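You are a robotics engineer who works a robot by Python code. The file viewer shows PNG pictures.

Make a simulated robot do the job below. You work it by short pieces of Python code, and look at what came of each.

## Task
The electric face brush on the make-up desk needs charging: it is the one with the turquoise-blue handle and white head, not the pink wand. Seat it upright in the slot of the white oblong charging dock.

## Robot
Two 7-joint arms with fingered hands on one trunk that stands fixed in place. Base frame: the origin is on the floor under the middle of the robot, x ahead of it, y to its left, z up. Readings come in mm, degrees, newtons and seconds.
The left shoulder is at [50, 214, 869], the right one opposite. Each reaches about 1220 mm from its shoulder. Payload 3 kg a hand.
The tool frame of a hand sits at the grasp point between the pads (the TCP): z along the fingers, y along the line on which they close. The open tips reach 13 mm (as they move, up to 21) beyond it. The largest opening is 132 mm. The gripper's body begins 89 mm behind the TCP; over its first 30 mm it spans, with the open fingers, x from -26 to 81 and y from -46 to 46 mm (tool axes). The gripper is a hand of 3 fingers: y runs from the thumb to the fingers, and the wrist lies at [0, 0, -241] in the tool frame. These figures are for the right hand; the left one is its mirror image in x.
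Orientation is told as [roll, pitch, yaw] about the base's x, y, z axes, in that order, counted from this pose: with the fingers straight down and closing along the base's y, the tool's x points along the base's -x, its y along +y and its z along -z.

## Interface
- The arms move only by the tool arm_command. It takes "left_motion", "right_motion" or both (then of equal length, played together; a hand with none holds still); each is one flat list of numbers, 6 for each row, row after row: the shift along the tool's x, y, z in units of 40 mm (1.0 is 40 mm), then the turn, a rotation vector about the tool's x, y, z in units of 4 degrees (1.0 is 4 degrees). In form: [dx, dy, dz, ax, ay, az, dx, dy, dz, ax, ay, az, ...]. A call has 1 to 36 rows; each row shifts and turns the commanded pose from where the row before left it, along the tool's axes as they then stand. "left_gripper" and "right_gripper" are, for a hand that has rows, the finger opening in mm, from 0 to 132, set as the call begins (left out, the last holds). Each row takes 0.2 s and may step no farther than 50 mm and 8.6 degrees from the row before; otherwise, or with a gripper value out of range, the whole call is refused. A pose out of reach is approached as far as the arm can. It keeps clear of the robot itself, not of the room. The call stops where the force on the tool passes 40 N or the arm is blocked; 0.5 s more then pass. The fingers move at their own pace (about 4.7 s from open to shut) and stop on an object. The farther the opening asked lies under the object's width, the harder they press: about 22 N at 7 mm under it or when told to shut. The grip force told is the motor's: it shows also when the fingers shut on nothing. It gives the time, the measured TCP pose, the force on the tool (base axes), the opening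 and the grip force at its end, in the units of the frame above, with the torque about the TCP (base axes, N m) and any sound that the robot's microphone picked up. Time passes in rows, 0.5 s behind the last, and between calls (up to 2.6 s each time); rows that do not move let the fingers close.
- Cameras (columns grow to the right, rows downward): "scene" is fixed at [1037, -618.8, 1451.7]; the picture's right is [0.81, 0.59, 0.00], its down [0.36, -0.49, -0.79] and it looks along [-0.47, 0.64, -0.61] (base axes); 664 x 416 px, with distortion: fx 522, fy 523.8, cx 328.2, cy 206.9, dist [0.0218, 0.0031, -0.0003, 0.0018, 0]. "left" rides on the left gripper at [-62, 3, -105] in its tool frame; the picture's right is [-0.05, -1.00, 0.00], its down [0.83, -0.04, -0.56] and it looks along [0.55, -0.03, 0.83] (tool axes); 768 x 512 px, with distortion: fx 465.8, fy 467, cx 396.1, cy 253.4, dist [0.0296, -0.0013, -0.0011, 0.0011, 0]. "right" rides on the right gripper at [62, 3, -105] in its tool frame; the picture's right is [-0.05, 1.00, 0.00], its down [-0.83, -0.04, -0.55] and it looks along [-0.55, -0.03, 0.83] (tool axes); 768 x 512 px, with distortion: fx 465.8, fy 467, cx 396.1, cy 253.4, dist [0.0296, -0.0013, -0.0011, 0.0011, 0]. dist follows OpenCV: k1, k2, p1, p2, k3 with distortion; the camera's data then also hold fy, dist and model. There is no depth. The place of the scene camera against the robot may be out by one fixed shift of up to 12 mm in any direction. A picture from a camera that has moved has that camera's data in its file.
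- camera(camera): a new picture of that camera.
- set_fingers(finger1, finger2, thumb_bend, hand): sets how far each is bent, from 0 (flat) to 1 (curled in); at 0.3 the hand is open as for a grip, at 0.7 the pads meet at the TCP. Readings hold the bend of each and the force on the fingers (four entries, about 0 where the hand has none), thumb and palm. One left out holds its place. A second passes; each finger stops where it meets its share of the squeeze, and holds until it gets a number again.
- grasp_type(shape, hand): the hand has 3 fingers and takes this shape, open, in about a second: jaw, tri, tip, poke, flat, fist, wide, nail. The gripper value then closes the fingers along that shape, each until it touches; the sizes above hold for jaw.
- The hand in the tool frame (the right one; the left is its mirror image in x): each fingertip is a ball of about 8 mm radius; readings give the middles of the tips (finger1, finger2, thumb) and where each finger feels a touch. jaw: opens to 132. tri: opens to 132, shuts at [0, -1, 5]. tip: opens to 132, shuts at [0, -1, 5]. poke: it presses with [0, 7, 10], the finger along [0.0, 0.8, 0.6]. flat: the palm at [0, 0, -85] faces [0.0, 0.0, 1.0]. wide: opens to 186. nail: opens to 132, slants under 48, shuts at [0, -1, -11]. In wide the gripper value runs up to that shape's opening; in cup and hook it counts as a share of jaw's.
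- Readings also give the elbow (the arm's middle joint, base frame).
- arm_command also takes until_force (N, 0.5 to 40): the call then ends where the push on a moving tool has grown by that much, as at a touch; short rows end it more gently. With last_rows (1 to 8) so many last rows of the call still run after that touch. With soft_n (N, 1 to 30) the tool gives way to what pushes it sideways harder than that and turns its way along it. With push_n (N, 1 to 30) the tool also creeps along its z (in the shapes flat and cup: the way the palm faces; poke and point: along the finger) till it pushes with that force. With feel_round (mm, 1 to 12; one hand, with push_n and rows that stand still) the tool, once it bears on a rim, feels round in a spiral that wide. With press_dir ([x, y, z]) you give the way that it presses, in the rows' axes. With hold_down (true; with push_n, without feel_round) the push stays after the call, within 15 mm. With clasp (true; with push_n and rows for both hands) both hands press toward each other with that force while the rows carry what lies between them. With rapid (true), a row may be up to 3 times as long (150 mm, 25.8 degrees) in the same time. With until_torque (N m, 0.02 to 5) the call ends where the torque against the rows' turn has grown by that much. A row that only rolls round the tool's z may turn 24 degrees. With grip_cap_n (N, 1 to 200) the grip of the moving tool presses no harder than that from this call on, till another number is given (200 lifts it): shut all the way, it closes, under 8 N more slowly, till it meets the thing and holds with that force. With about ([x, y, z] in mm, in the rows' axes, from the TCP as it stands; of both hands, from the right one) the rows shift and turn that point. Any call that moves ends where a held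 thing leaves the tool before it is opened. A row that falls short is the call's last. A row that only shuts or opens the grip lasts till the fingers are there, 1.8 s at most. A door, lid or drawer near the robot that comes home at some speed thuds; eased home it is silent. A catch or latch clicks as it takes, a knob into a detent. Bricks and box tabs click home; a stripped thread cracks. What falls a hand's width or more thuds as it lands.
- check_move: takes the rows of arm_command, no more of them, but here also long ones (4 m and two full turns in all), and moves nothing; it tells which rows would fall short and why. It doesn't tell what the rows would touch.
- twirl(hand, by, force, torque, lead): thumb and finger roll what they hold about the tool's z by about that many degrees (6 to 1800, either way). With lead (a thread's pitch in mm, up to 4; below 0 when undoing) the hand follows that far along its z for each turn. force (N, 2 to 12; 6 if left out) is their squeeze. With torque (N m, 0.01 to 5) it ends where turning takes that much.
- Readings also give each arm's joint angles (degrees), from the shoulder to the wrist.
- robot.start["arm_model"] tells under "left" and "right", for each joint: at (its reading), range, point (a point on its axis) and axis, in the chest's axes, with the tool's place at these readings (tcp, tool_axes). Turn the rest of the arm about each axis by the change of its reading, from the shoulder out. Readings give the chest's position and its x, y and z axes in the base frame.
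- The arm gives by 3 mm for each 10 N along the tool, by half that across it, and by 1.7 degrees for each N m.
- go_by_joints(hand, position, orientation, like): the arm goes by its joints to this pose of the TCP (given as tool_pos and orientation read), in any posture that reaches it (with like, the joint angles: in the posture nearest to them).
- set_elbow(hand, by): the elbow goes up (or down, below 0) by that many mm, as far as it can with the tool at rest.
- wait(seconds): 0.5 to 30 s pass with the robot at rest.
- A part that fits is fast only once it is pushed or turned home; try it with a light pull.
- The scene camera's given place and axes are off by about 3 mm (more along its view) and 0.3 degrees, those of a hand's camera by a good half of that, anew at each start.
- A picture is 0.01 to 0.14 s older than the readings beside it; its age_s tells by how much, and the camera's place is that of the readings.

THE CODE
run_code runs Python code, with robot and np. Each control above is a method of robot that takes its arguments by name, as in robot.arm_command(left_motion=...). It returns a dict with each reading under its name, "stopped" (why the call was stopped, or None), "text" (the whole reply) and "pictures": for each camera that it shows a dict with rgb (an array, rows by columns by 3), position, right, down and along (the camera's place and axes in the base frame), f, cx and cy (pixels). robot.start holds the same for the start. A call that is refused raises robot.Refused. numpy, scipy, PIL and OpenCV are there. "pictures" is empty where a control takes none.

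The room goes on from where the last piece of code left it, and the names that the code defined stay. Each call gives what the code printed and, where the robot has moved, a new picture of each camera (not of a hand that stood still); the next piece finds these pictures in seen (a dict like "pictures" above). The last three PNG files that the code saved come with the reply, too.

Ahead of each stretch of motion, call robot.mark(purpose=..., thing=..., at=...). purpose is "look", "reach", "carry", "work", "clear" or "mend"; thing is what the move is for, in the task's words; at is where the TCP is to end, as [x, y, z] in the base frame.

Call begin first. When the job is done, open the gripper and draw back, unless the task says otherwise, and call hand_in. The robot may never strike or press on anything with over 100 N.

Request:
begin()

```text
The code runs in /workdir/runs/start0.
t: 0.0
left_tool_pos: [528.6, 73.5, 1124.9]
left_orientation: [-0.1, 0.0, -10.9]
left_contact_force: [-1.2, 0.3, -0.3]
left_wrist_torque: [0.01, 0.03, -0.01]
left_opening: 131.8
left_finger_force: 0.1
left_shape: jaw
left_bend: [0.3, 0.3, 0.3]
left_finger forces: [0.1, 0.0, 0.0, 0.0, 0.0, 0.1]
left_fingertips: [[-12.0, 73.9, 5.1], [11.8, 73.9, 5.1], [-0.3, -75.5, 3.7]]
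left_joint angles: [-19.4, 5.1, 2.0, 18.0, -3.9, 30.9, 97.3]
left_elbow: [294.4, 149.0, 1460.8]
right_tool_pos: [538.4, -328.9, 1104.7]
right_orientation: [-0.1, 0.0, -10.9]
right_contact_force: [0.7, -0.4, -0.2]
right_wrist_torque: [0.0, -0.02, -0.01]
right_opening: 131.8
right_finger_force: 0.1
right_shape: jaw
right_bend: [0.3, 0.3, 0.3]
right_finger forces: [0.1, 0.0, 0.1, 0.0, 0.0, 0.0]
right_fingertips: [[12.5, 74.7, 4.9], [-12.1, 73.9, 5.0], [-0.1, -74.6, 3.5]]
right_joint angles: [14.2, 5.2, -0.6, 18.9, 1.2, 29.6, -93.0]
right_elbow: [301.4, -271.3, 1451.5]
chest position: [-0.4, 0.6, 953.2]
chest axes: [[1.0, 0.0, 0.0], [0.0, 1.0, 0.0], [0.0, 0.0, 1.0]]
at 0 s; pictures: scene, right, left
```

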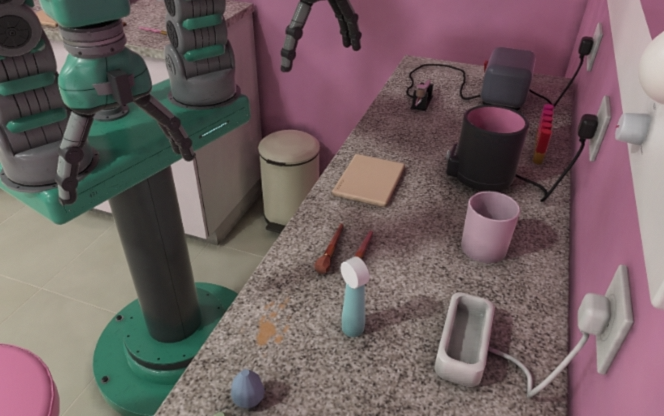

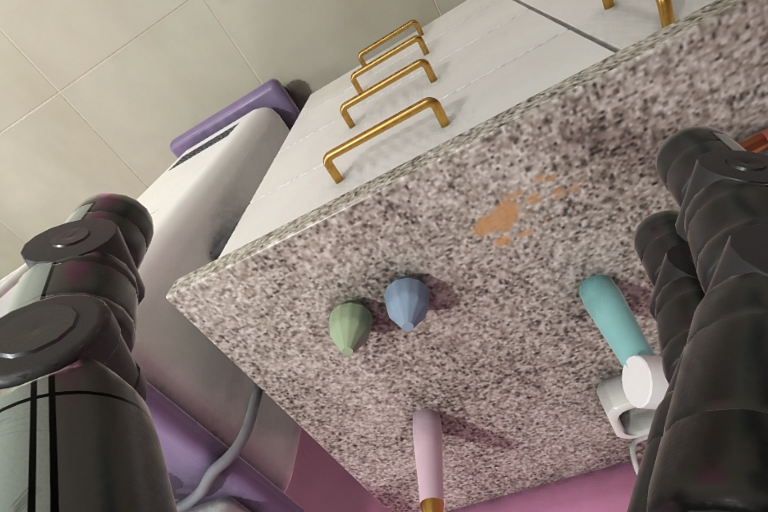

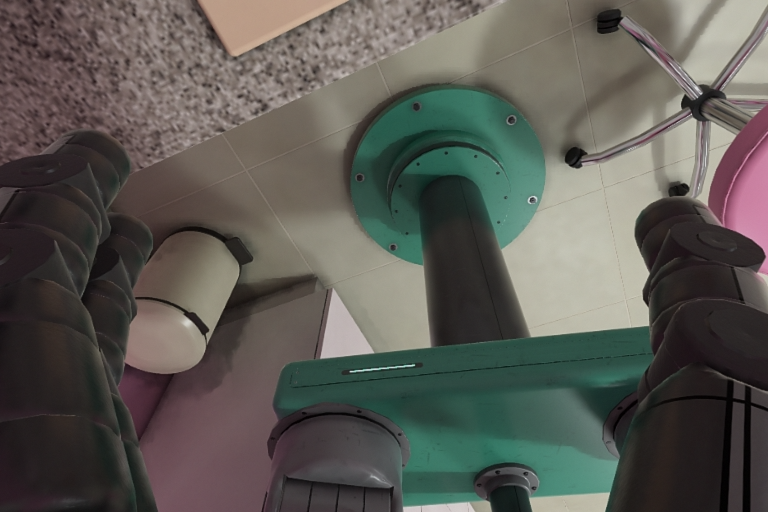

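```python
import cv2, numpy as np
from PIL import Image
S=robot.start
print(S.keys())
P=S['pictures']
for k,p in P.items():
    print(k,{a:(b if a!='rgb' else b.shape) for a,b in p.items()})
print(S['arm_model'])
def crop(p,x0,y0,x1,y1,s,name):
    im=Image.fromarray(p['rgb'][y0:y1,x0:x1]).resize(((x1-x0)*s,(y1-y0)*s),Image.BICUBIC)
    im.save(name)
crop(P['scene'],300,230,550,416,5,'a.png')
crop(P['right'],550,250,730,480,5,'b.png')
```

```text
dict_keys(['stopped', 'text', 't', 'left_tool_pos', 'left_orientation', 'left_contact_force', 'left_wrist_torque', 'left_opening', 'left_finger_force', 'left_shape', 'left_bend', 'left_finger forces', 'left_fingertips', 'left_joint angles', 'left_elbow', 'right_tool_pos', 'right_orientation', 'right_contact_force', 'right_wrist_torque', 'right_opening', 'right_finger_force', 'right_shape', 'right_bend', 'right_finger forces', 'right_fingertips', 'right_joint angles', 'right_elbow', 'chest position', 'chest axes', 'pictures', 'arm_model'])
scene {'position': array([1037. , -618.8, 1451.7]), 'right': array([0.8102, 0.5862, 0.    ]), 'down': array([ 0.356 , -0.492 , -0.7944]), 'along': array([-0.4657,  0.6436, -0.6074]), 'f': 522.0, 'cx': 328.2, 'cy': 206.9, 'fy': 523.8, 'dist': array([ 0.0218,  0.0031, -0.0003,  0.0018,  0.    ]), 'model': 'radial', 'age_s': 0.023, 'rgb': (416, 664, 3)}
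right {'position': array([ 478. , -313.6, 1207.6]), 'right': array([0.2396, 0.9708, 0.001 ]), 'down': array([ 0.8083, -0.2001,  0.5537]), 'along': array([ 0.5378, -0.1318, -0.8327]), 'f': 465.8, 'cx': 396.1, 'cy': 253.4, 'fy': 467.0, 'dist': array([ 0.0296, -0.0013, -0.0011,  0.0011,  0.    ]), 'model': 'radial', 'age_s': 0.014, 'rgb': (512, 768, 3)}
left {'position': array([ 591.1,   64. , 1230.8]), 'right': array([-1.378e-01, -9.904e-01, -7.000e-04]), 'down': array([-0.8242,  0.1143,  0.5546]), 'along': array([-0.5493,  0.0771, -0.8321]), 'f': 465.8, 'cx': 396.1, 'cy': 253.4, 'fy': 467.0, 'dist': array([ 0.0296, -0.0013, -0.0011,  0.0011,  0.    ]), 'model': 'radial', 'age_s': 0.034, 'rgb': (512, 768, 3)}
{'left': {'at': [-19.39, 5.08, 2.04, 17.97, -3.95, 30.95, 97.25], 'range': [[-141.0, 141.0], [-24.0, 37.0], [-36.0, 36.0], [-17.0, 37.0], [-164.0, 164.0], [-39.0, 39.0], [-172.0, 172.0]], 'point': [[50.0, 213.8, -85.0], [68.9, 207.1, 150.0], [107.4, 196.4, 296.2], [293.7, 150.0, 506.5], [365.6, 126.5, 510.2], [528.2, 73.3, 412.7], [528.2, 73.3, 352.7]], 'axis': [[0.0, 0.0, 1.0], [0.996, 2.8298, 0.0], [-1.8202, 0.6406, 0.5259], [1.2539, 3.7884, -0.2751], [-0.9493, 0.3106, -0.0493], [0.933, 2.8512, -0.0001], [0.0002, 0.0, 1.0]], 'slides': [False, False, False, False, False, False, False], 'tcp': [528.2, 73.3, 171.4], 'tool_axes': [[-0.9821, 0.1885, 0.0002], [0.1885, 0.9821, 0.0], [-0.0002, 0.0, -1.0]]}, 'right': {'at': [14.17, 5.19, -0.6, 18.89, 1.18, 29.63, -93.0], 'range': [[-141.0, 141.0], [-24.0, 37.0], [-36.0, 36.0], [-17.0, 37.0], [-164.0, 164.0], [-39.0, 39.0], [-172.0, 172.0]], 'point': [[50.0, -213.7, -85.0], [69.9, -218.8, 150.0], [109.5, -227.9, 295.9], [300.9, -270.9, 499.7], [374.5, -289.0, 498.1], [537.5, -329.2, 392.2], [537.5, -329.2, 332.2]], 'axis': [[0.0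, 0.0, -1.0], [0.7344, 2.9087, 0.0], [1.868, -0.4716, -0.5366], [0.957, 3.883, -0.0814], [0.9707, -0.2396, -0.0199], [0.7191, 2.9126, 0.0005], [-0.0004, 0.0003, -1.0]], 'slides': [False, False, False, False, False, False, False], 'tcp': [537.4, -329.2, 150.9], 'tool_axes': [[-0.9821, 0.1885, 0.0004], [0.1885, 0.9821, 0.0002], [-0.0004, 0.0003, -1.0]]}}
at 0 s; pictures: a.png, b.png
```

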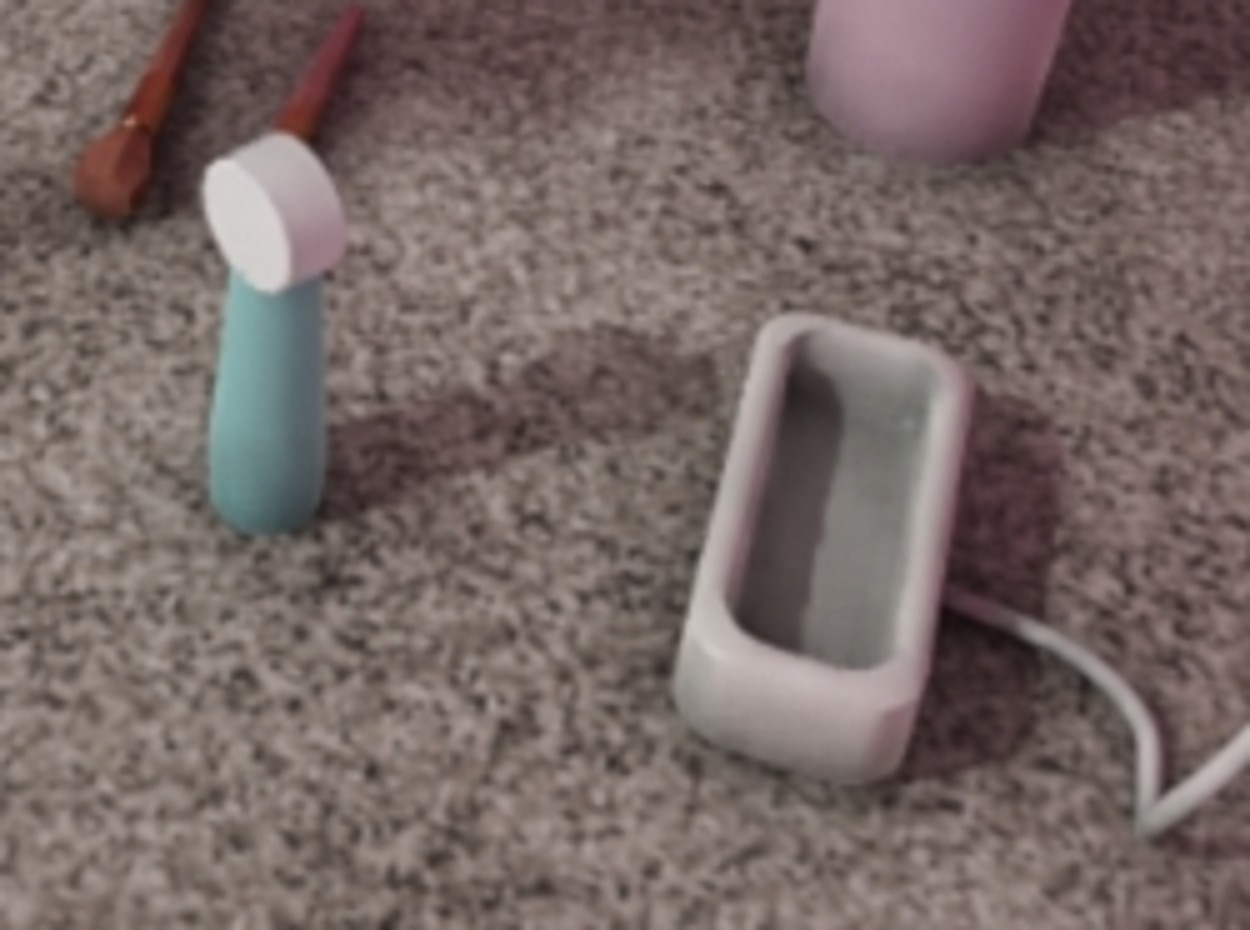

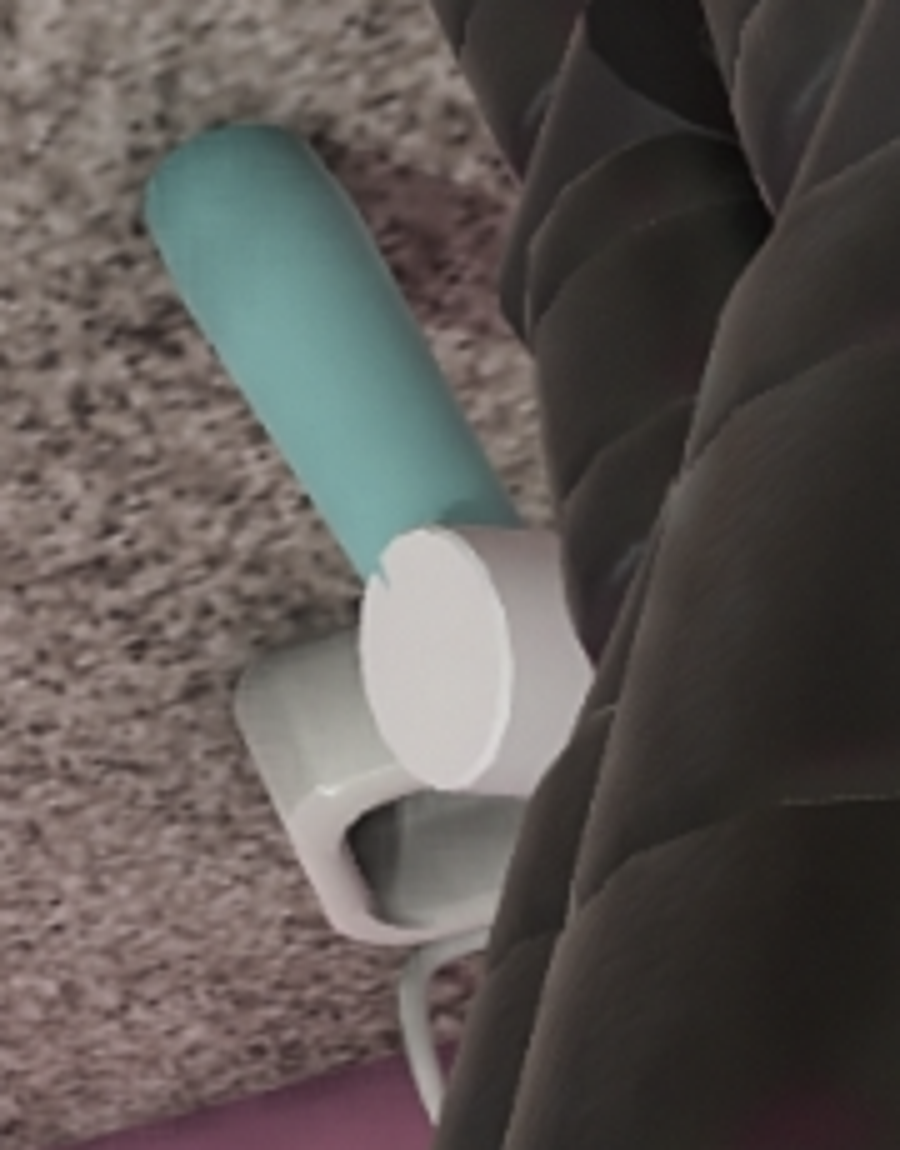

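```python
from scipy.spatial.transform import Rotation as Rot
def K(p): return np.array([[p['f'],0,p['cx']],[0,p['fy'],p['cy']],[0,0,1.]])
def Rc(p):
    R=np.stack([p['right'],p['down'],p['along']],1); u,s,vt=np.linalg.svd(R); return u@vt
def ray(p,u,v):
    x=cv2.undistortPoints(np.array([[[u,v]]],float),K(p),np.array(p['dist'],float))[0,0]
    d=Rc(p)@np.array([x[0],x[1],1]); return np.array(p['position'],float),d/np.linalg.norm(d)
def proj(p,X):
    X=np.atleast_2d(np.array(X,float)); c=(X-p['position'])@Rc(p)
    return cv2.projectPoints(c,np.zeros(3),np.zeros(3),K(p),np.array(p['dist'],float))[0][:,0]
def tri(*rs):
    A=np.zeros((3,3));b=np.zeros(3)
    for o,d in rs:
        M=np.eye(3)-np.outer(d,d);A+=M;b+=M@o
    X=np.linalg.solve(A,b)
    return X.round(1),[round(np.linalg.norm(np.cross(X-o,d)),1) for o,d in rs]
def onz(p,u,v,z):
    o,d=ray(p,u,v); return (o+d*(z-o[2])/d[2]).round(1)
sc,r0,l0=P['scene'],P['right'],P['left']
print('head face',tri(ray(sc,300+247/5-.4,230+226/5-.4),ray(r0,550+436/5-.4,250+657/5-.4)))
print('stain',tri(ray(sc,266.5,331),ray(r0,499,218)))
print('blue tip',tri(ray(sc,247,371),ray(r0,409,328)))
print('palette corner',tri(ray(sc,333,191),ray(l0,234,55)))
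crop(sc,150,270,350,416,6,'a.png')
crop(r0,300,130,620,380,4,'b.png')
crop(sc,0,0,420,230,3,'c.png')
for h in ['left','right']:
    rpy=S[h+'_orientation'];R=Rot.from_euler('xyz',rpy,degrees=True).as_matrix()@np.diag([-1,1,-1])
    T=np.array(S[h+'_fingertips'])@R.T+S[h+'_tool_pos']
    print(h,T,proj(sc,T))
```

```text
head face (array([ 776.3, -210.2,  974.3]), [np.float64(2.5), np.float64(2.5)])
stain (array([ 684.8, -277.7,  863.9]), [np.float64(2.6), np.float64(2.6)])
blue tip (array([ 738.4, -368.5,  918.6]), [np.float64(2.0), np.float64(2.0)])
palette corner (array([494.9, 208.4, 748.4]), [np.float64(34.9), np.float64(34.9)])
left [[ 5.54355953e+02  1.43788752e+02  1.11967103e+03]
 [ 5.30985336e+02  1.48289224e+02  1.11967103e+03]
 [ 5.14616682e+02 -7.00839733e-01  1.12133178e+03]] [[360.2495618   44.67963373]
 [350.61806269  41.13924197]
 [290.45301533  64.97864588]]
right [[ 540.249307   -253.19250066 1099.66963143]
 [ 564.25418221 -258.62998572 1099.57102785]
 [ 524.39054219 -402.17891638 1101.33020683]] [[183.81101538 147.47490607]
 [193.41912592 155.08356291]
 [ 72.82023792 197.29618584]]
at 0 s; pictures: a.png, b.png, c.png
```

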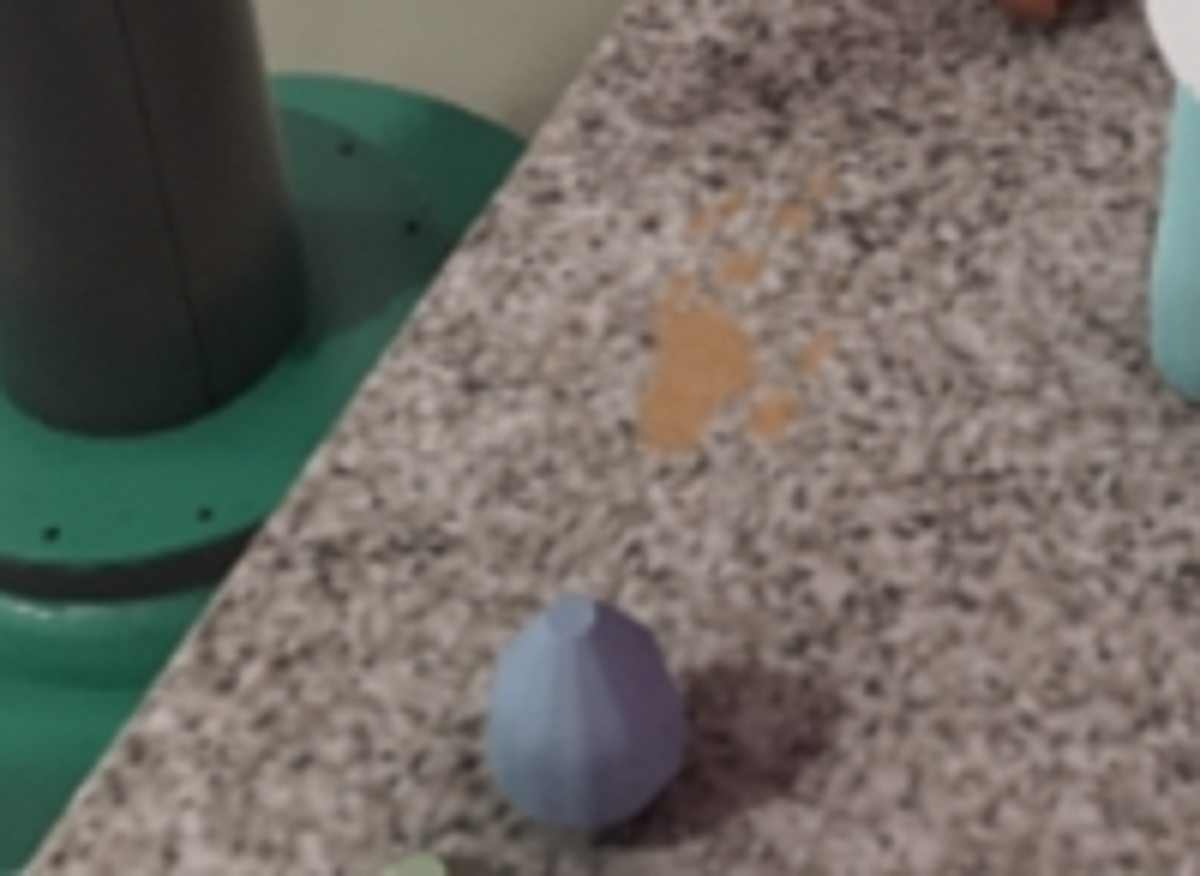

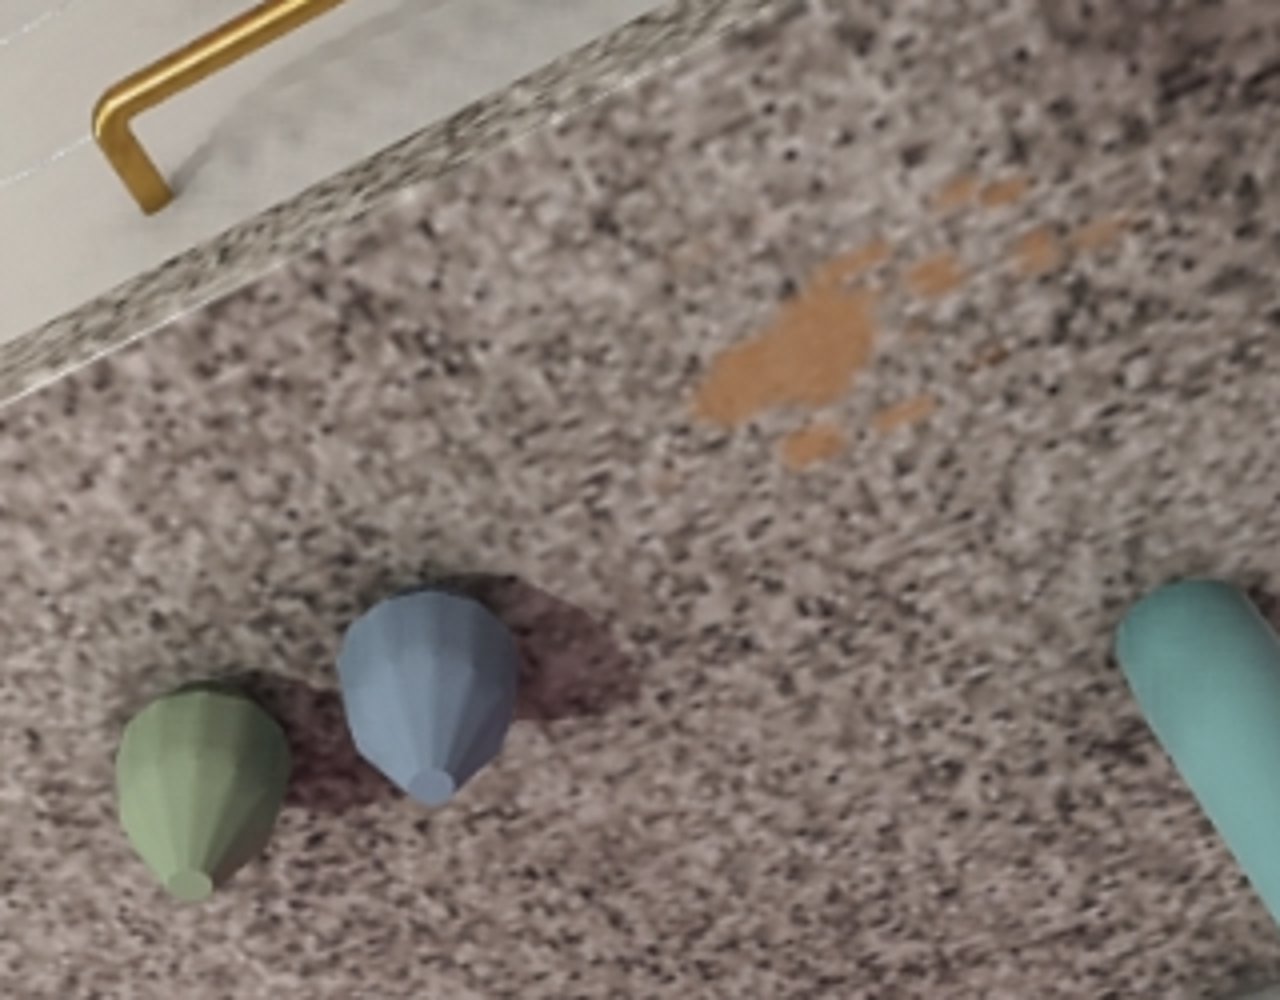

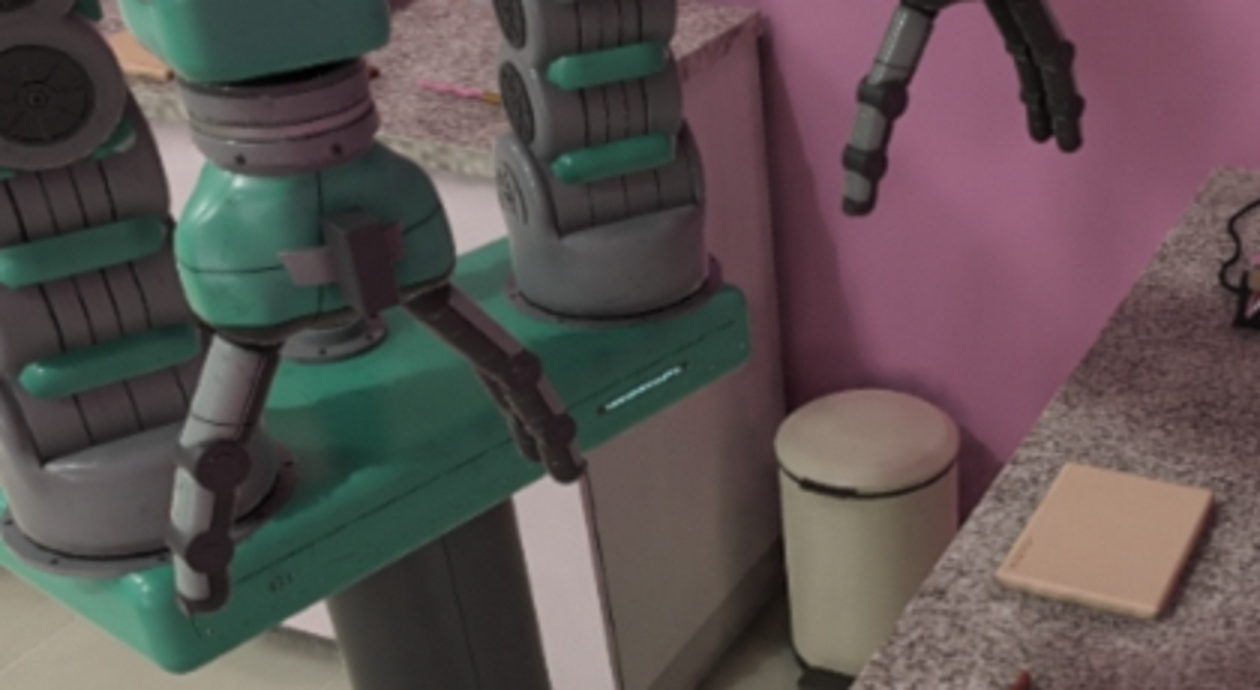

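```python
from scipy.optimize import least_squares
def toolR(rpy): return Rot.from_euler('xyz',rpy,degrees=True).as_matrix()@np.diag([-1.,1,-1])
def tips(S,h): return np.array(S[h+'_fingertips'])@toolR(S[h+'_orientation']).T+S[h+'_tool_pos']
def c2(x0,y0,s,u,v): return (x0+(u+.5)/s-.5,y0+(v+.5)/s-.5)
TL,TR=tips(S,'left'),tips(S,'right')
known=[(TR[2],c2(0,0,3,201,592)),(TR[1],c2(0,0,3,567,465)),(TL[2],c2(0,0,3,858,200)),(TL[0],c2(0,0,3,1068,138)),(TL[1],c2(0,0,3,1040,128))]
pairs=[(c2(150,270,6,*a),c2(300,130,4,*b)) for a,b in [((772,415),(812,446)),((740,268),(934,275)),((792,215),(1037,250)),((817,352),(904,412)),((573,616),(432,786)),((415,870),(189,884)),((729,204),(1002,191))]]
pairs.append((c2(300,230,5,247,226),c2(550,250,5,436,657)))
def adj(p,x):
    q=dict(p);q['position']=p['position']+x[:3];R=Rot.from_rotvec(np.radians(x[3:6])).as_matrix()
    for k in['right','down','along']:q[k]=R@p[k]
    return q
def res(x):
    s=adj(sc,x[:6]);r=adj(r0,x[6:12]);o=[]
    for X,uv in known:o+=list((proj(s,X)[0]-uv)/0.8)
    for a,b in pairs:
        o1,d1=ray(s,*a);o2,d2=ray(r,*b);n=np.cross(d1,d2);o.append((o1-o2)@n/np.linalg.norm(n)/0.7)
    o+=list(x[:3]/7)+list(x[3:6]/.25)+list(x[6:9]/1.5)+list(x[9:12]/.15)
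    return np.array(o)
f=least_squares(res,np.zeros(12),diff_step=None,x_scale=1);print(f.x.round(2),f.fun.round(1))
xs=f.x[:6];s0=adj(sc,xs);r0a=adj(r0,f.x[6:])
for a,b in pairs:print(tri(ray(s0,*a),ray(r0a,*b)))
```

```text
[ 4.87  0.58 -0.04  0.24 -0.07 -0.15  0.48  0.16 -0.89 -0.03  0.02  0.05] [ 0.6  0.1 -0.5  0.8  0.3 -0.7  0.1  0.1 -0.2 -0.1  0.6 -0.2 -0.1 -0.1
 -0.6 -0.5  0.4  0.3  0.7  0.1 -0.   0.9 -0.3 -0.6  0.3  0.1 -0.6 -0.2
  0.1  0.3]
(array([ 711.1, -274.9,  861.4]), [np.float64(0.2), np.float64(0.2)])
(array([ 675.9, -245.6,  861.2]), [np.float64(0.1), np.float64(0.1)])
(array([ 675.2, -224.9,  861.2]), [np.float64(0.0), np.float64(0.0)])
(array([ 707.6, -254.5,  861. ]), [np.float64(0.0), np.float64(0.0)])
(array([ 740.6, -367.6,  914.5]), [np.float64(0.2), np.float64(0.2)])
(array([ 754.8, -425.2,  915.4]), [np.float64(0.2), np.float64(0.2)])
(array([ 660.2, -231.2,  861.3]), [np.float64(0.1), np.float64(0.1)])
(array([ 781. , -206.6,  971.6]), [np.float64(0.1), np.float64(0.1)])
at 0 s; pictures: none, as the robot has not moved
```

```python
ZD=861
print('desk edge',onz(s0,155,415,ZD),onz(s0,403,57,ZD),onz(r0a,168,295,ZD),onz(r0a,735,5,ZD))
print('wall',onz(s0,569,400,ZD),onz(s0,572,100,ZD),onz(r0a,480,505,ZD),onz(r0a,630,461,ZD))
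# average several scene pictures
ims=[robot.camera(camera='scene') for i in range(6)]
print(ims[0].keys())
av=np.mean([i['pictures']['scene']['rgb'].astype(float) for i in ims],0)
s0['rgb']=av.round().astype(np.uint8)
def cropg(p,x0,y0,x1,y1,s,name,curves=[],gain=1.25):
    im=cv2.resize(np.clip(p['rgb'][y0:y1,x0:x1]*float(gain),0,255).astype(np.uint8),None,fx=s,fy=s,interpolation=cv2.INTER_CUBIC)
    for C,col in curves:
        uv=proj(p,C);uv=((uv-[x0,y0]+.5)*s-.5)
        if len(uv)==1: cv2.circle(im,tuple(int(a) for a in uv[0].round()),3,col,-1)
        else: cv2.polylines(im,[(uv*16).round().astype(np.int32)],False,col,1,cv2.LINE_AA,4)
    Image.fromarray(im).save(name)
cropg(s0,420,280,520,395,10,'a.png')
cropg(s0,325,248,385,345,12,'b.png')
cropg(r0a,585,340,680,450,10,'c.png')
```

```text
desk edge [ 662.9 -451.2  861. ] [339.6 743.2 861. ] [ 696.  -587.9  861. ] [ 567.4 -109.6  861. ]
wall [1066.4 -132.9  861. ] [829.  739.2 861. ] [1130.5 -355.4  861. ] [1071.6 -159.9  861. ]
dict_keys(['stopped', 'text', 'taken', 'pictures'])
at 0 s; pictures: a.png, b.png, c.png
```

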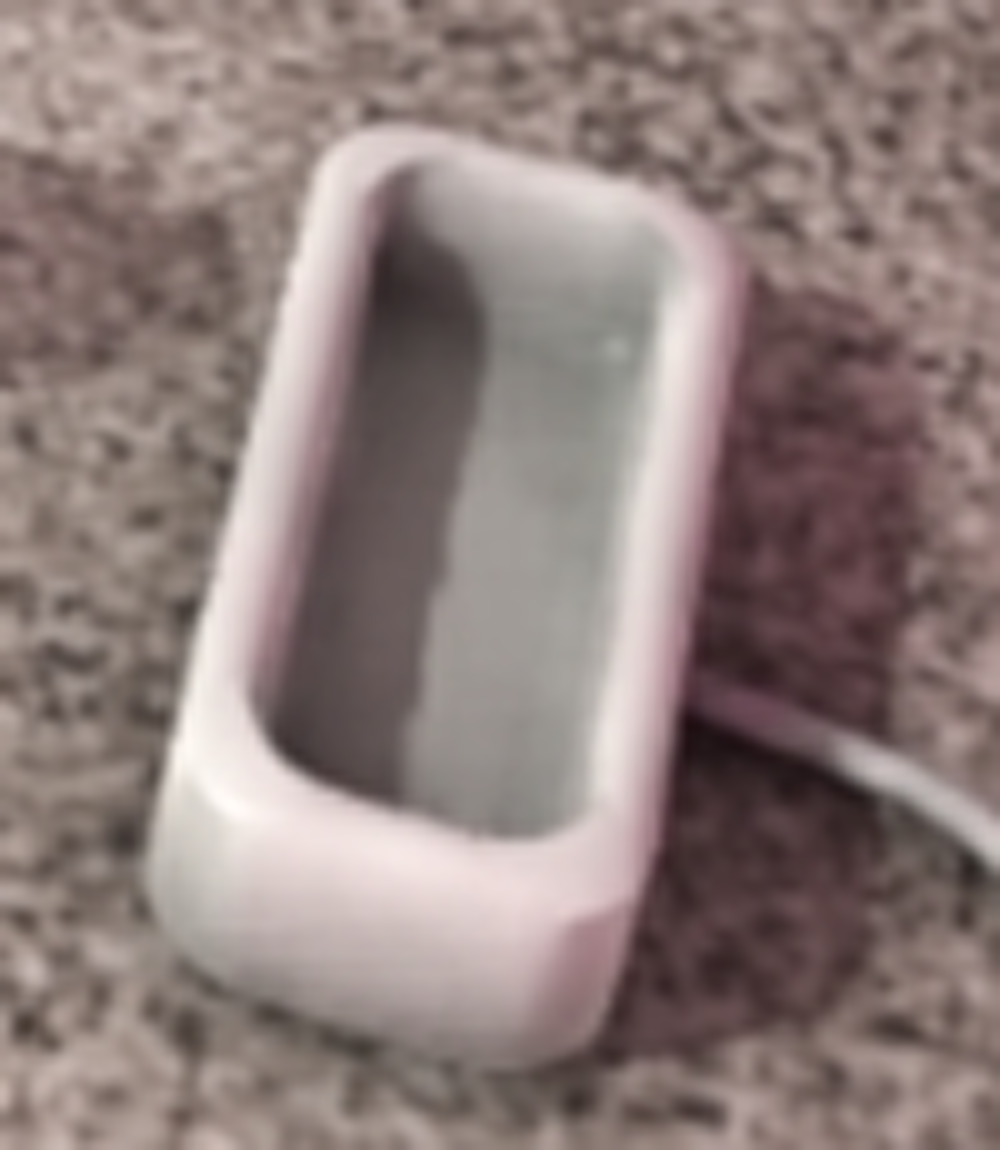

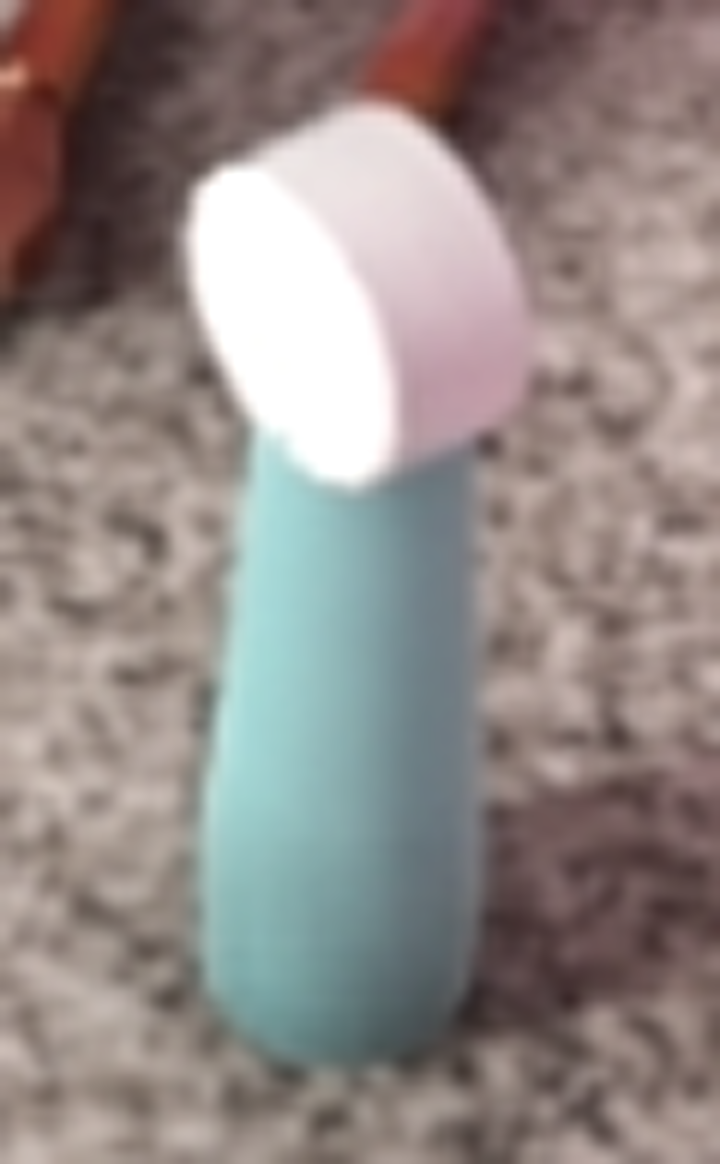

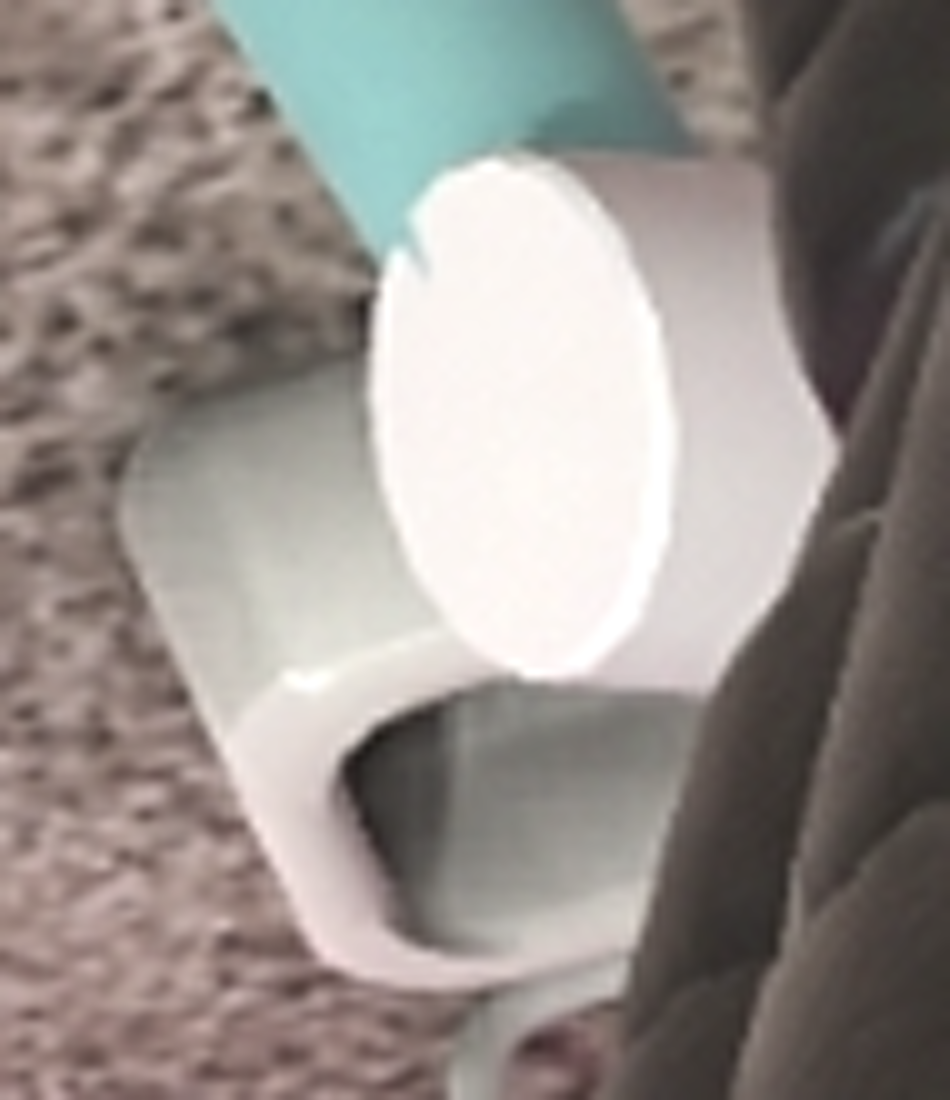

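```python
def rrect(cx,cy,ang,L,W,r,z,n=10):
    pts=[]
    for k,(sx,sy) in enumerate([(1,1),(-1,1),(-1,-1),(1,-1)]):
        for t in np.linspace(0,90,n)+90*k:
            pts.append([sx*(W/2-r)+r*np.cos(np.radians(t)),sy*(L/2-r)+r*np.sin(np.radians(t))])
    pts.append(pts[0]);pts=np.array(pts);a=np.radians(ang)
    xy=pts@np.array([[np.cos(a),np.sin(a)],[-np.sin(a),np.cos(a)]])+[cx,cy]
    return np.c_[xy,np.full(len(xy),z)]
from scipy.spatial import ConvexHull
def hulld(uv,pts):
    h=ConvexHull(uv);return np.array([np.max(h.equations[:,:2]@np.array(q)+h.equations[:,2]) for q in pts])
so=[c2(420,280,10,*a) for a in [(400,125),(330,160),(270,350),(205,610),(150,870),(185,950),(300,1015),(420,1055),(520,1070),(600,1020),(660,820),(710,520),(745,280),(700,218),(560,165)]]
si=[c2(420,280,10,*a) for a in [(252,700),(290,765),(400,810),(520,842),(585,815),(675,270),(640,210),(430,160),(375,200),(310,450),(635,520)]]
ro=[c2(585,340,10,*a) for a in [(330,358),(200,397),(140,440),(122,510),(220,730),(320,950),(410,992),(600,960)]]
ri=[c2(585,340,10,*a) for a in [(470,688),(380,725),(338,775),(385,900)]]
def dockm(x):
    cx,cy,ang,L,W,r,h,t=x
    return rrect(cx,cy,ang,L,W,r,ZD+1),rrect(cx,cy,ang,L,W,r,ZD+h-1),rrect(cx,cy,ang,L-2*t,W-2*t,max(r-t/2,3),ZD+h)
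def res(x):
    b,t,i=dockm(x);o=np.r_[b,t]
    return np.r_[hulld(proj(s0,o),so),hulld(proj(s0,i),si),hulld(proj(r0a,o),ro),hulld(proj(r0a,i),ri)]
print(onz(s0,467,330,900))
fd=least_squares(res,[920,-150,20,130,60,15,40,8]);print(fd.x.round(1),fd.fun.round(1))
D=dockm(fd.x)
cropg(s0,420,280,520,395,8,'a.png',[(c,(0,255,0)) for c in D])
# brush
def circ(c,r,n=(0,0,1)):
    n=np.array(n,float);n/=np.linalg.norm(n);a=np.cross(n,[0,0,1.]) if abs(n[2])<.9 else np.cross(n,[1.,0,0]);a/=np.linalg.norm(a);b=np.cross(n,a)
    t=np.linspace(0,2*np.pi,49)[:,None];return np.array(c)+r*(a*np.cos(t)+b*np.sin(t))
def ell(cx,cy,z,a,b,ang):
    t=np.linspace(0,2*np.pi,49)[:,None];q=np.radians(ang)
    return np.array([cx,cy,z])+a*np.cos(t)*np.array([np.cos(q),np.sin(q),0])+b*np.sin(t)*np.array([-np.sin(q),np.cos(q),0])
sf=[c2(325,248,12,*a) for a in [(235,165),(188,230),(215,350),(260,430),(350,490),(398,420),(365,285),(300,200)]]
sh=[c2(325,248,12,*a) for a in [(300,130),(375,100),(440,145),(500,245),(530,350),(510,420),(440,455)]]
rf=[c2(585,340,10,*a) for a in [(500,157),(385,280),(372,400),(420,580),(550,680),(645,590),(677,440),(630,255),(570,180)]]
rh=[c2(585,340,10,*a) for a in [(620,152),(750,158),(680,692)]]
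def headm(x):
    cx,cy,cz,r,th,az,el=x;n=np.array([np.cos(np.radians(az))*np.cos(np.radians(el)),np.sin(np.radians(az))*np.cos(np.radians(el)),np.sin(np.radians(el))])
    c=np.array([cx,cy,cz]);return circ(c+n*th/2,r,n),circ(c-n*th/2,r,n)
def res(x):
    a,b=headm(x);o=np.r_[a,b]
    return np.r_[hulld(proj(s0,a),sf),hulld(proj(s0,o),sh),hulld(proj(r0a,a),rf),hulld(proj(r0a,o),rh)]
fh=least_squares(res,[785,-197,972,21,22,-110,0]);print(fh.x.round(1),fh.fun.round(1))
H=headm(fh.x);hx,hy=fh.x[:2]
cur=[(c,(0,255,0)) for c in H]+[(circ([hx,hy,z],r),(255,255,0)) for z,r in[(861,14),(885,16),(920,14),(950,12)]]
cropg(s0,325,248,385,345,10,'b.png',cur)
cropg(r0a,560,260,690,450,6,'c.png',cur+[(c,(0,255,255)) for c in D])
```

```text
[ 926.7 -138.8  900. ]
[ 925.1 -133.6   15.4  126.8   58.5   16.4   38.2    7.5] [ 0.1 -0.2  0.6  0.7  0.7 -0.2  0.1  0.4 -0.  -0.1  0.   0.4  0.4 -0.6
 -0.6  0.4  0.5  0.6  0.8  0.1 -0.7  0.8  0.5 -0.5  0.  -1.1 -1.2 -0.6
 -0.4 -0.5 -0.4  0.3  0.3  0.5  0.  -0.2 -0.3 -0.5]
[ 7.838e+02 -1.985e+02  9.712e+02  1.880e+01  1.790e+01 -1.091e+02
  8.000e-01] [ 0.2  0.1  0.1  0.3 -0.1 -0.   0.4  0.1  0.1  0.4  0.  -0.4 -0.   0.4
  0.2 -1.  -0.3  0.1  0.1 -0.3 -0.7  0.3  0.2 -0.2  0.2  0.5  0.1]
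at 0 s; pictures: a.png, b.png, c.png
```

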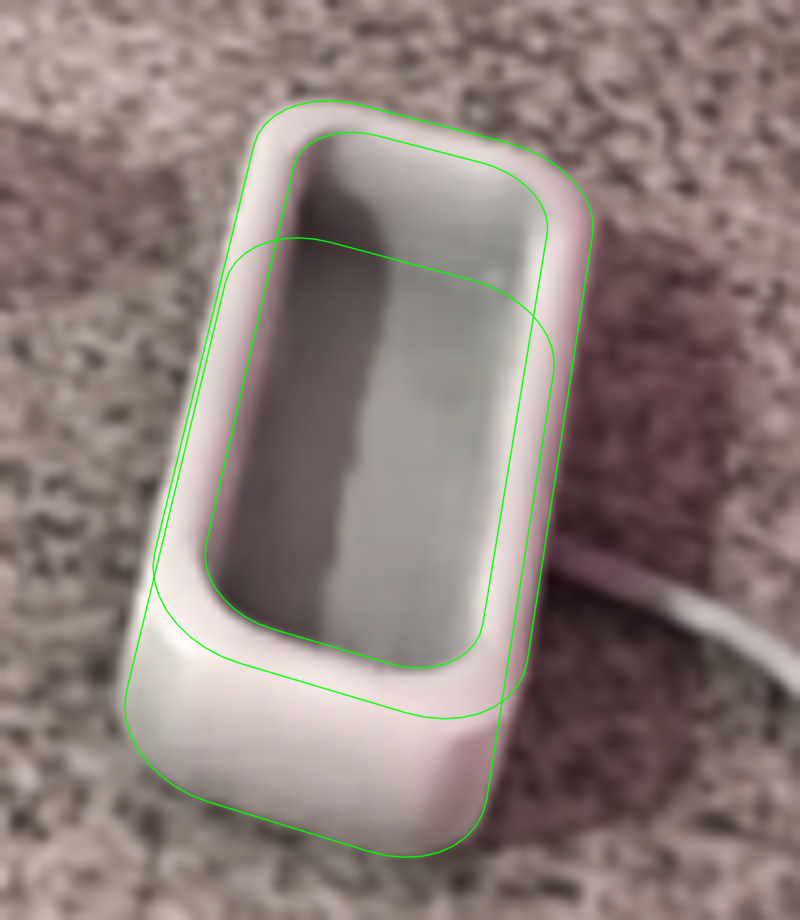

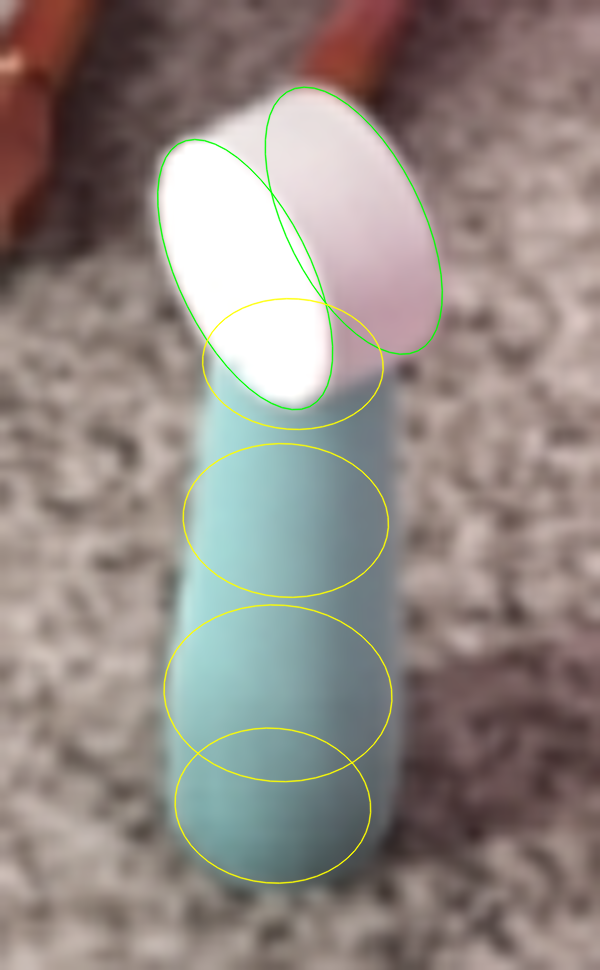

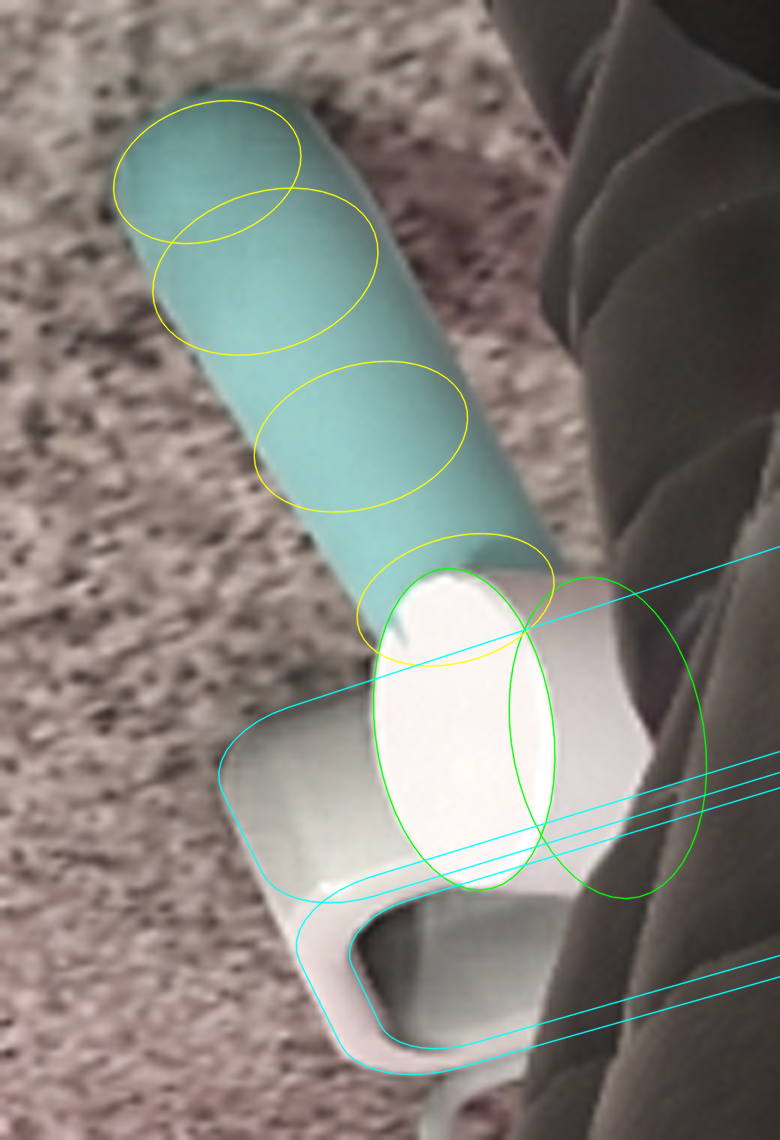

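```python
a=np.radians(15.3);nW=np.array([np.cos(a),np.sin(a),0]);tW=np.array([-np.sin(a),np.cos(a),0]);DC=np.array([925.1,-133.6,0])
def onwall(p,u,v,off):
    o,d=ray(p,u,v);X=o+d*((DC@nW+136-off)-o@nW)/(d@nW);return X.round(),round((X-DC)@tW)
for nme,uv,off in [('socket',(612,318),5),('plug',(585,313),40),('knobbase',(648,130),15),('knob tip',(620,127),45),('bulb',(664,62),45),('bulb edge',(641,62),70),('mirror low edge',(640,200),10)]:
    print(nme,onwall(s0,*uv,off))
print('wand base',onz(r0a,427,418,ZD))
def rows_from(poses,p0,R0):
    out=[];p,R=np.array(p0,float),R0
    for q,Q in poses:
        out+=list(R.T@(np.array(q)-p)/40)+list(np.degrees(Rot.from_matrix(R.T@Q).as_rotvec())/4);p,R=np.array(q,float),Q
    return [float(v) for v in out]
p0=np.array(S['right_tool_pos']);R0=toolR(S['right_orientation'])
for pit in [0,-10,-20]:
    Rg=toolR([0,pit,-19])
    way=[([784.5,-197,1030],Rg),([784.5,-197,940],Rg),([784.5,-197,1000],Rg),([925,-133.6,1000],Rg),([925,-133.6,945],Rg),([925,-133.6,1030],Rg),([800,-180,1080],Rg)]
    print(pit,robot.check_move(right_motion=rows_from(way,p0,R0))['text'])
cropg(s0,540,0,664,416,3,'a.png')
```

```text
socket (array([1068., -158., 1039.]), -61)
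plug (array([1044., -204., 1072.]), -99)
knobbase (array([1029.,  -56., 1196.]), 47)
knob tip (array([1007.,  -90., 1207.]), 21)
bulb (array([1023., -147., 1294.]), -39)
bulb edge (array([1012., -201., 1309.]), -88)
mirror low edge (array([1048., -105., 1147.]), -4)
wand base [ 932.2 -388.   861. ]
0 right hand would fall short: row 4, 5, 6, 7 (row 4: joint 6 at its end (1 is at the shoulder); short by 134.0 mm and 0.0 degrees; no clear posture reaches the last pose from here; it does with the tool turned by [7.0, -13.0, 0.0] degrees about the base axes)
right fingertips at the last pose, as now bent (base frame): [[812.0, -106.0, 1075.0], [834.0, -114.0, 1075.0], [775.0, -251.0, 1076.0]]
-10 right hand would fall short: row 4, 5, 6, 7 (row 4: joint 6 at its end (1 is at the shoulder); short by 75.0 mm and 0.0 degrees; another posture of the arm reaches the last pose)
right fingertips at the last pose, as now bent (base frame): [[813.0, -107.0, 1073.0], [835.0, -114.0, 1077.0], [775.0, -251.0, 1076.0]]
-20 right hand would fall short: row 4, 5, 6 (row 4: the arm can't take that pose from this posture; short by 23.0 mm and 0.0 degrees; another posture of the arm reaches the last pose)
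right fingertips at the last pose, as now bent (base frame): [[814.0, -107.0, 1071.0], [835.0, -114.0, 1080.0], [776.0, -251.0, 1076.0]]
at 0 s; pictures: scene, a.png
```

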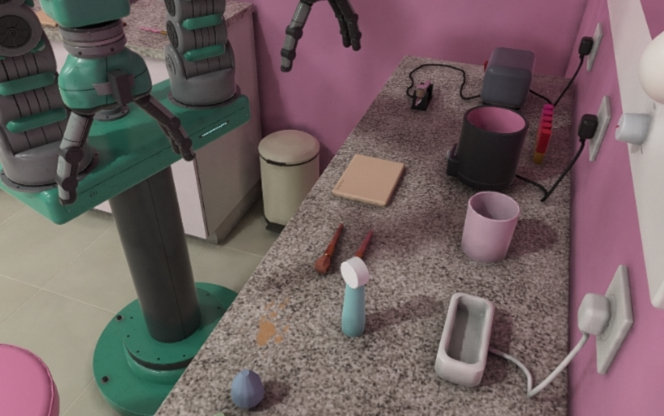

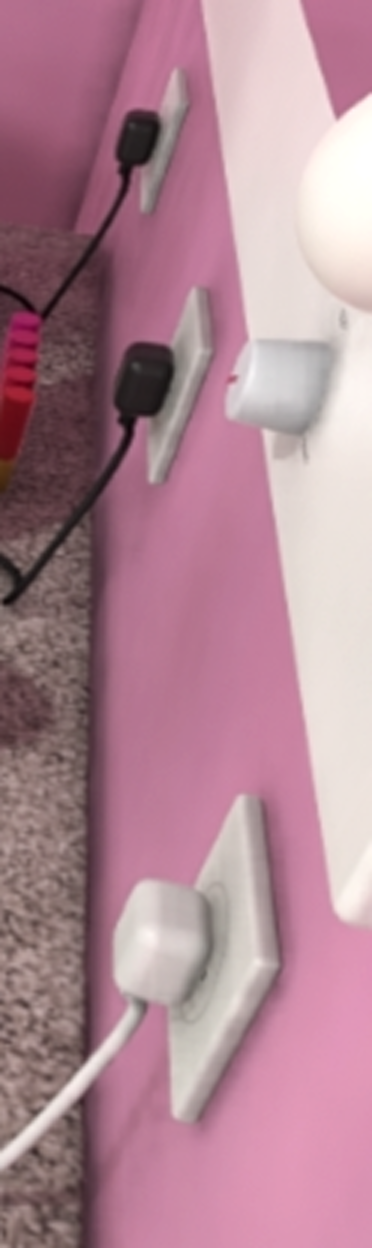

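```python
HC=np.array([784.0,-198.0,971.5])
for pit in [-35,-40,-50]:
    Rg=toolR([0,pit,-19]);Rd=toolR([0,pit,15.4]);z=Rg[:,2];zd=Rd[:,2]
    g=HC-9*z;d=np.array([925,-133.6,979.])-9*zd
    way=[(g-70*z,Rg),(g,Rg),(g+[0,0,60],Rg),(d+[0,0,60],Rd),(d-[0,0,10],Rd),(d-100*zd,Rd)]
    print(pit,z.round(2),robot.check_move(right_motion=rows_from(way,p0,R0))['text'])
```

```text
-35 [ 0.54 -0.19 -0.82] every row is in reach
right fingertips at the last pose, as now bent (base frame): [[837.0, -81.0, 1058.0], [856.0, -76.0, 1071.0], [886.0, -222.0, 1065.0]]
-40 [ 0.61 -0.21 -0.77] every row is in reach
right fingertips at the last pose, as now bent (base frame): [[831.0, -82.0, 1051.0], [849.0, -78.0, 1067.0], [879.0, -224.0, 1060.0]]
-50 [ 0.72 -0.25 -0.64] every row is in reach
right fingertips at the last pose, as now bent (base frame): [[820.0, -85.0, 1037.0], [835.0, -81.0, 1055.0], [866.0, -227.0, 1047.0]]
at 0 s; pictures: scene
```

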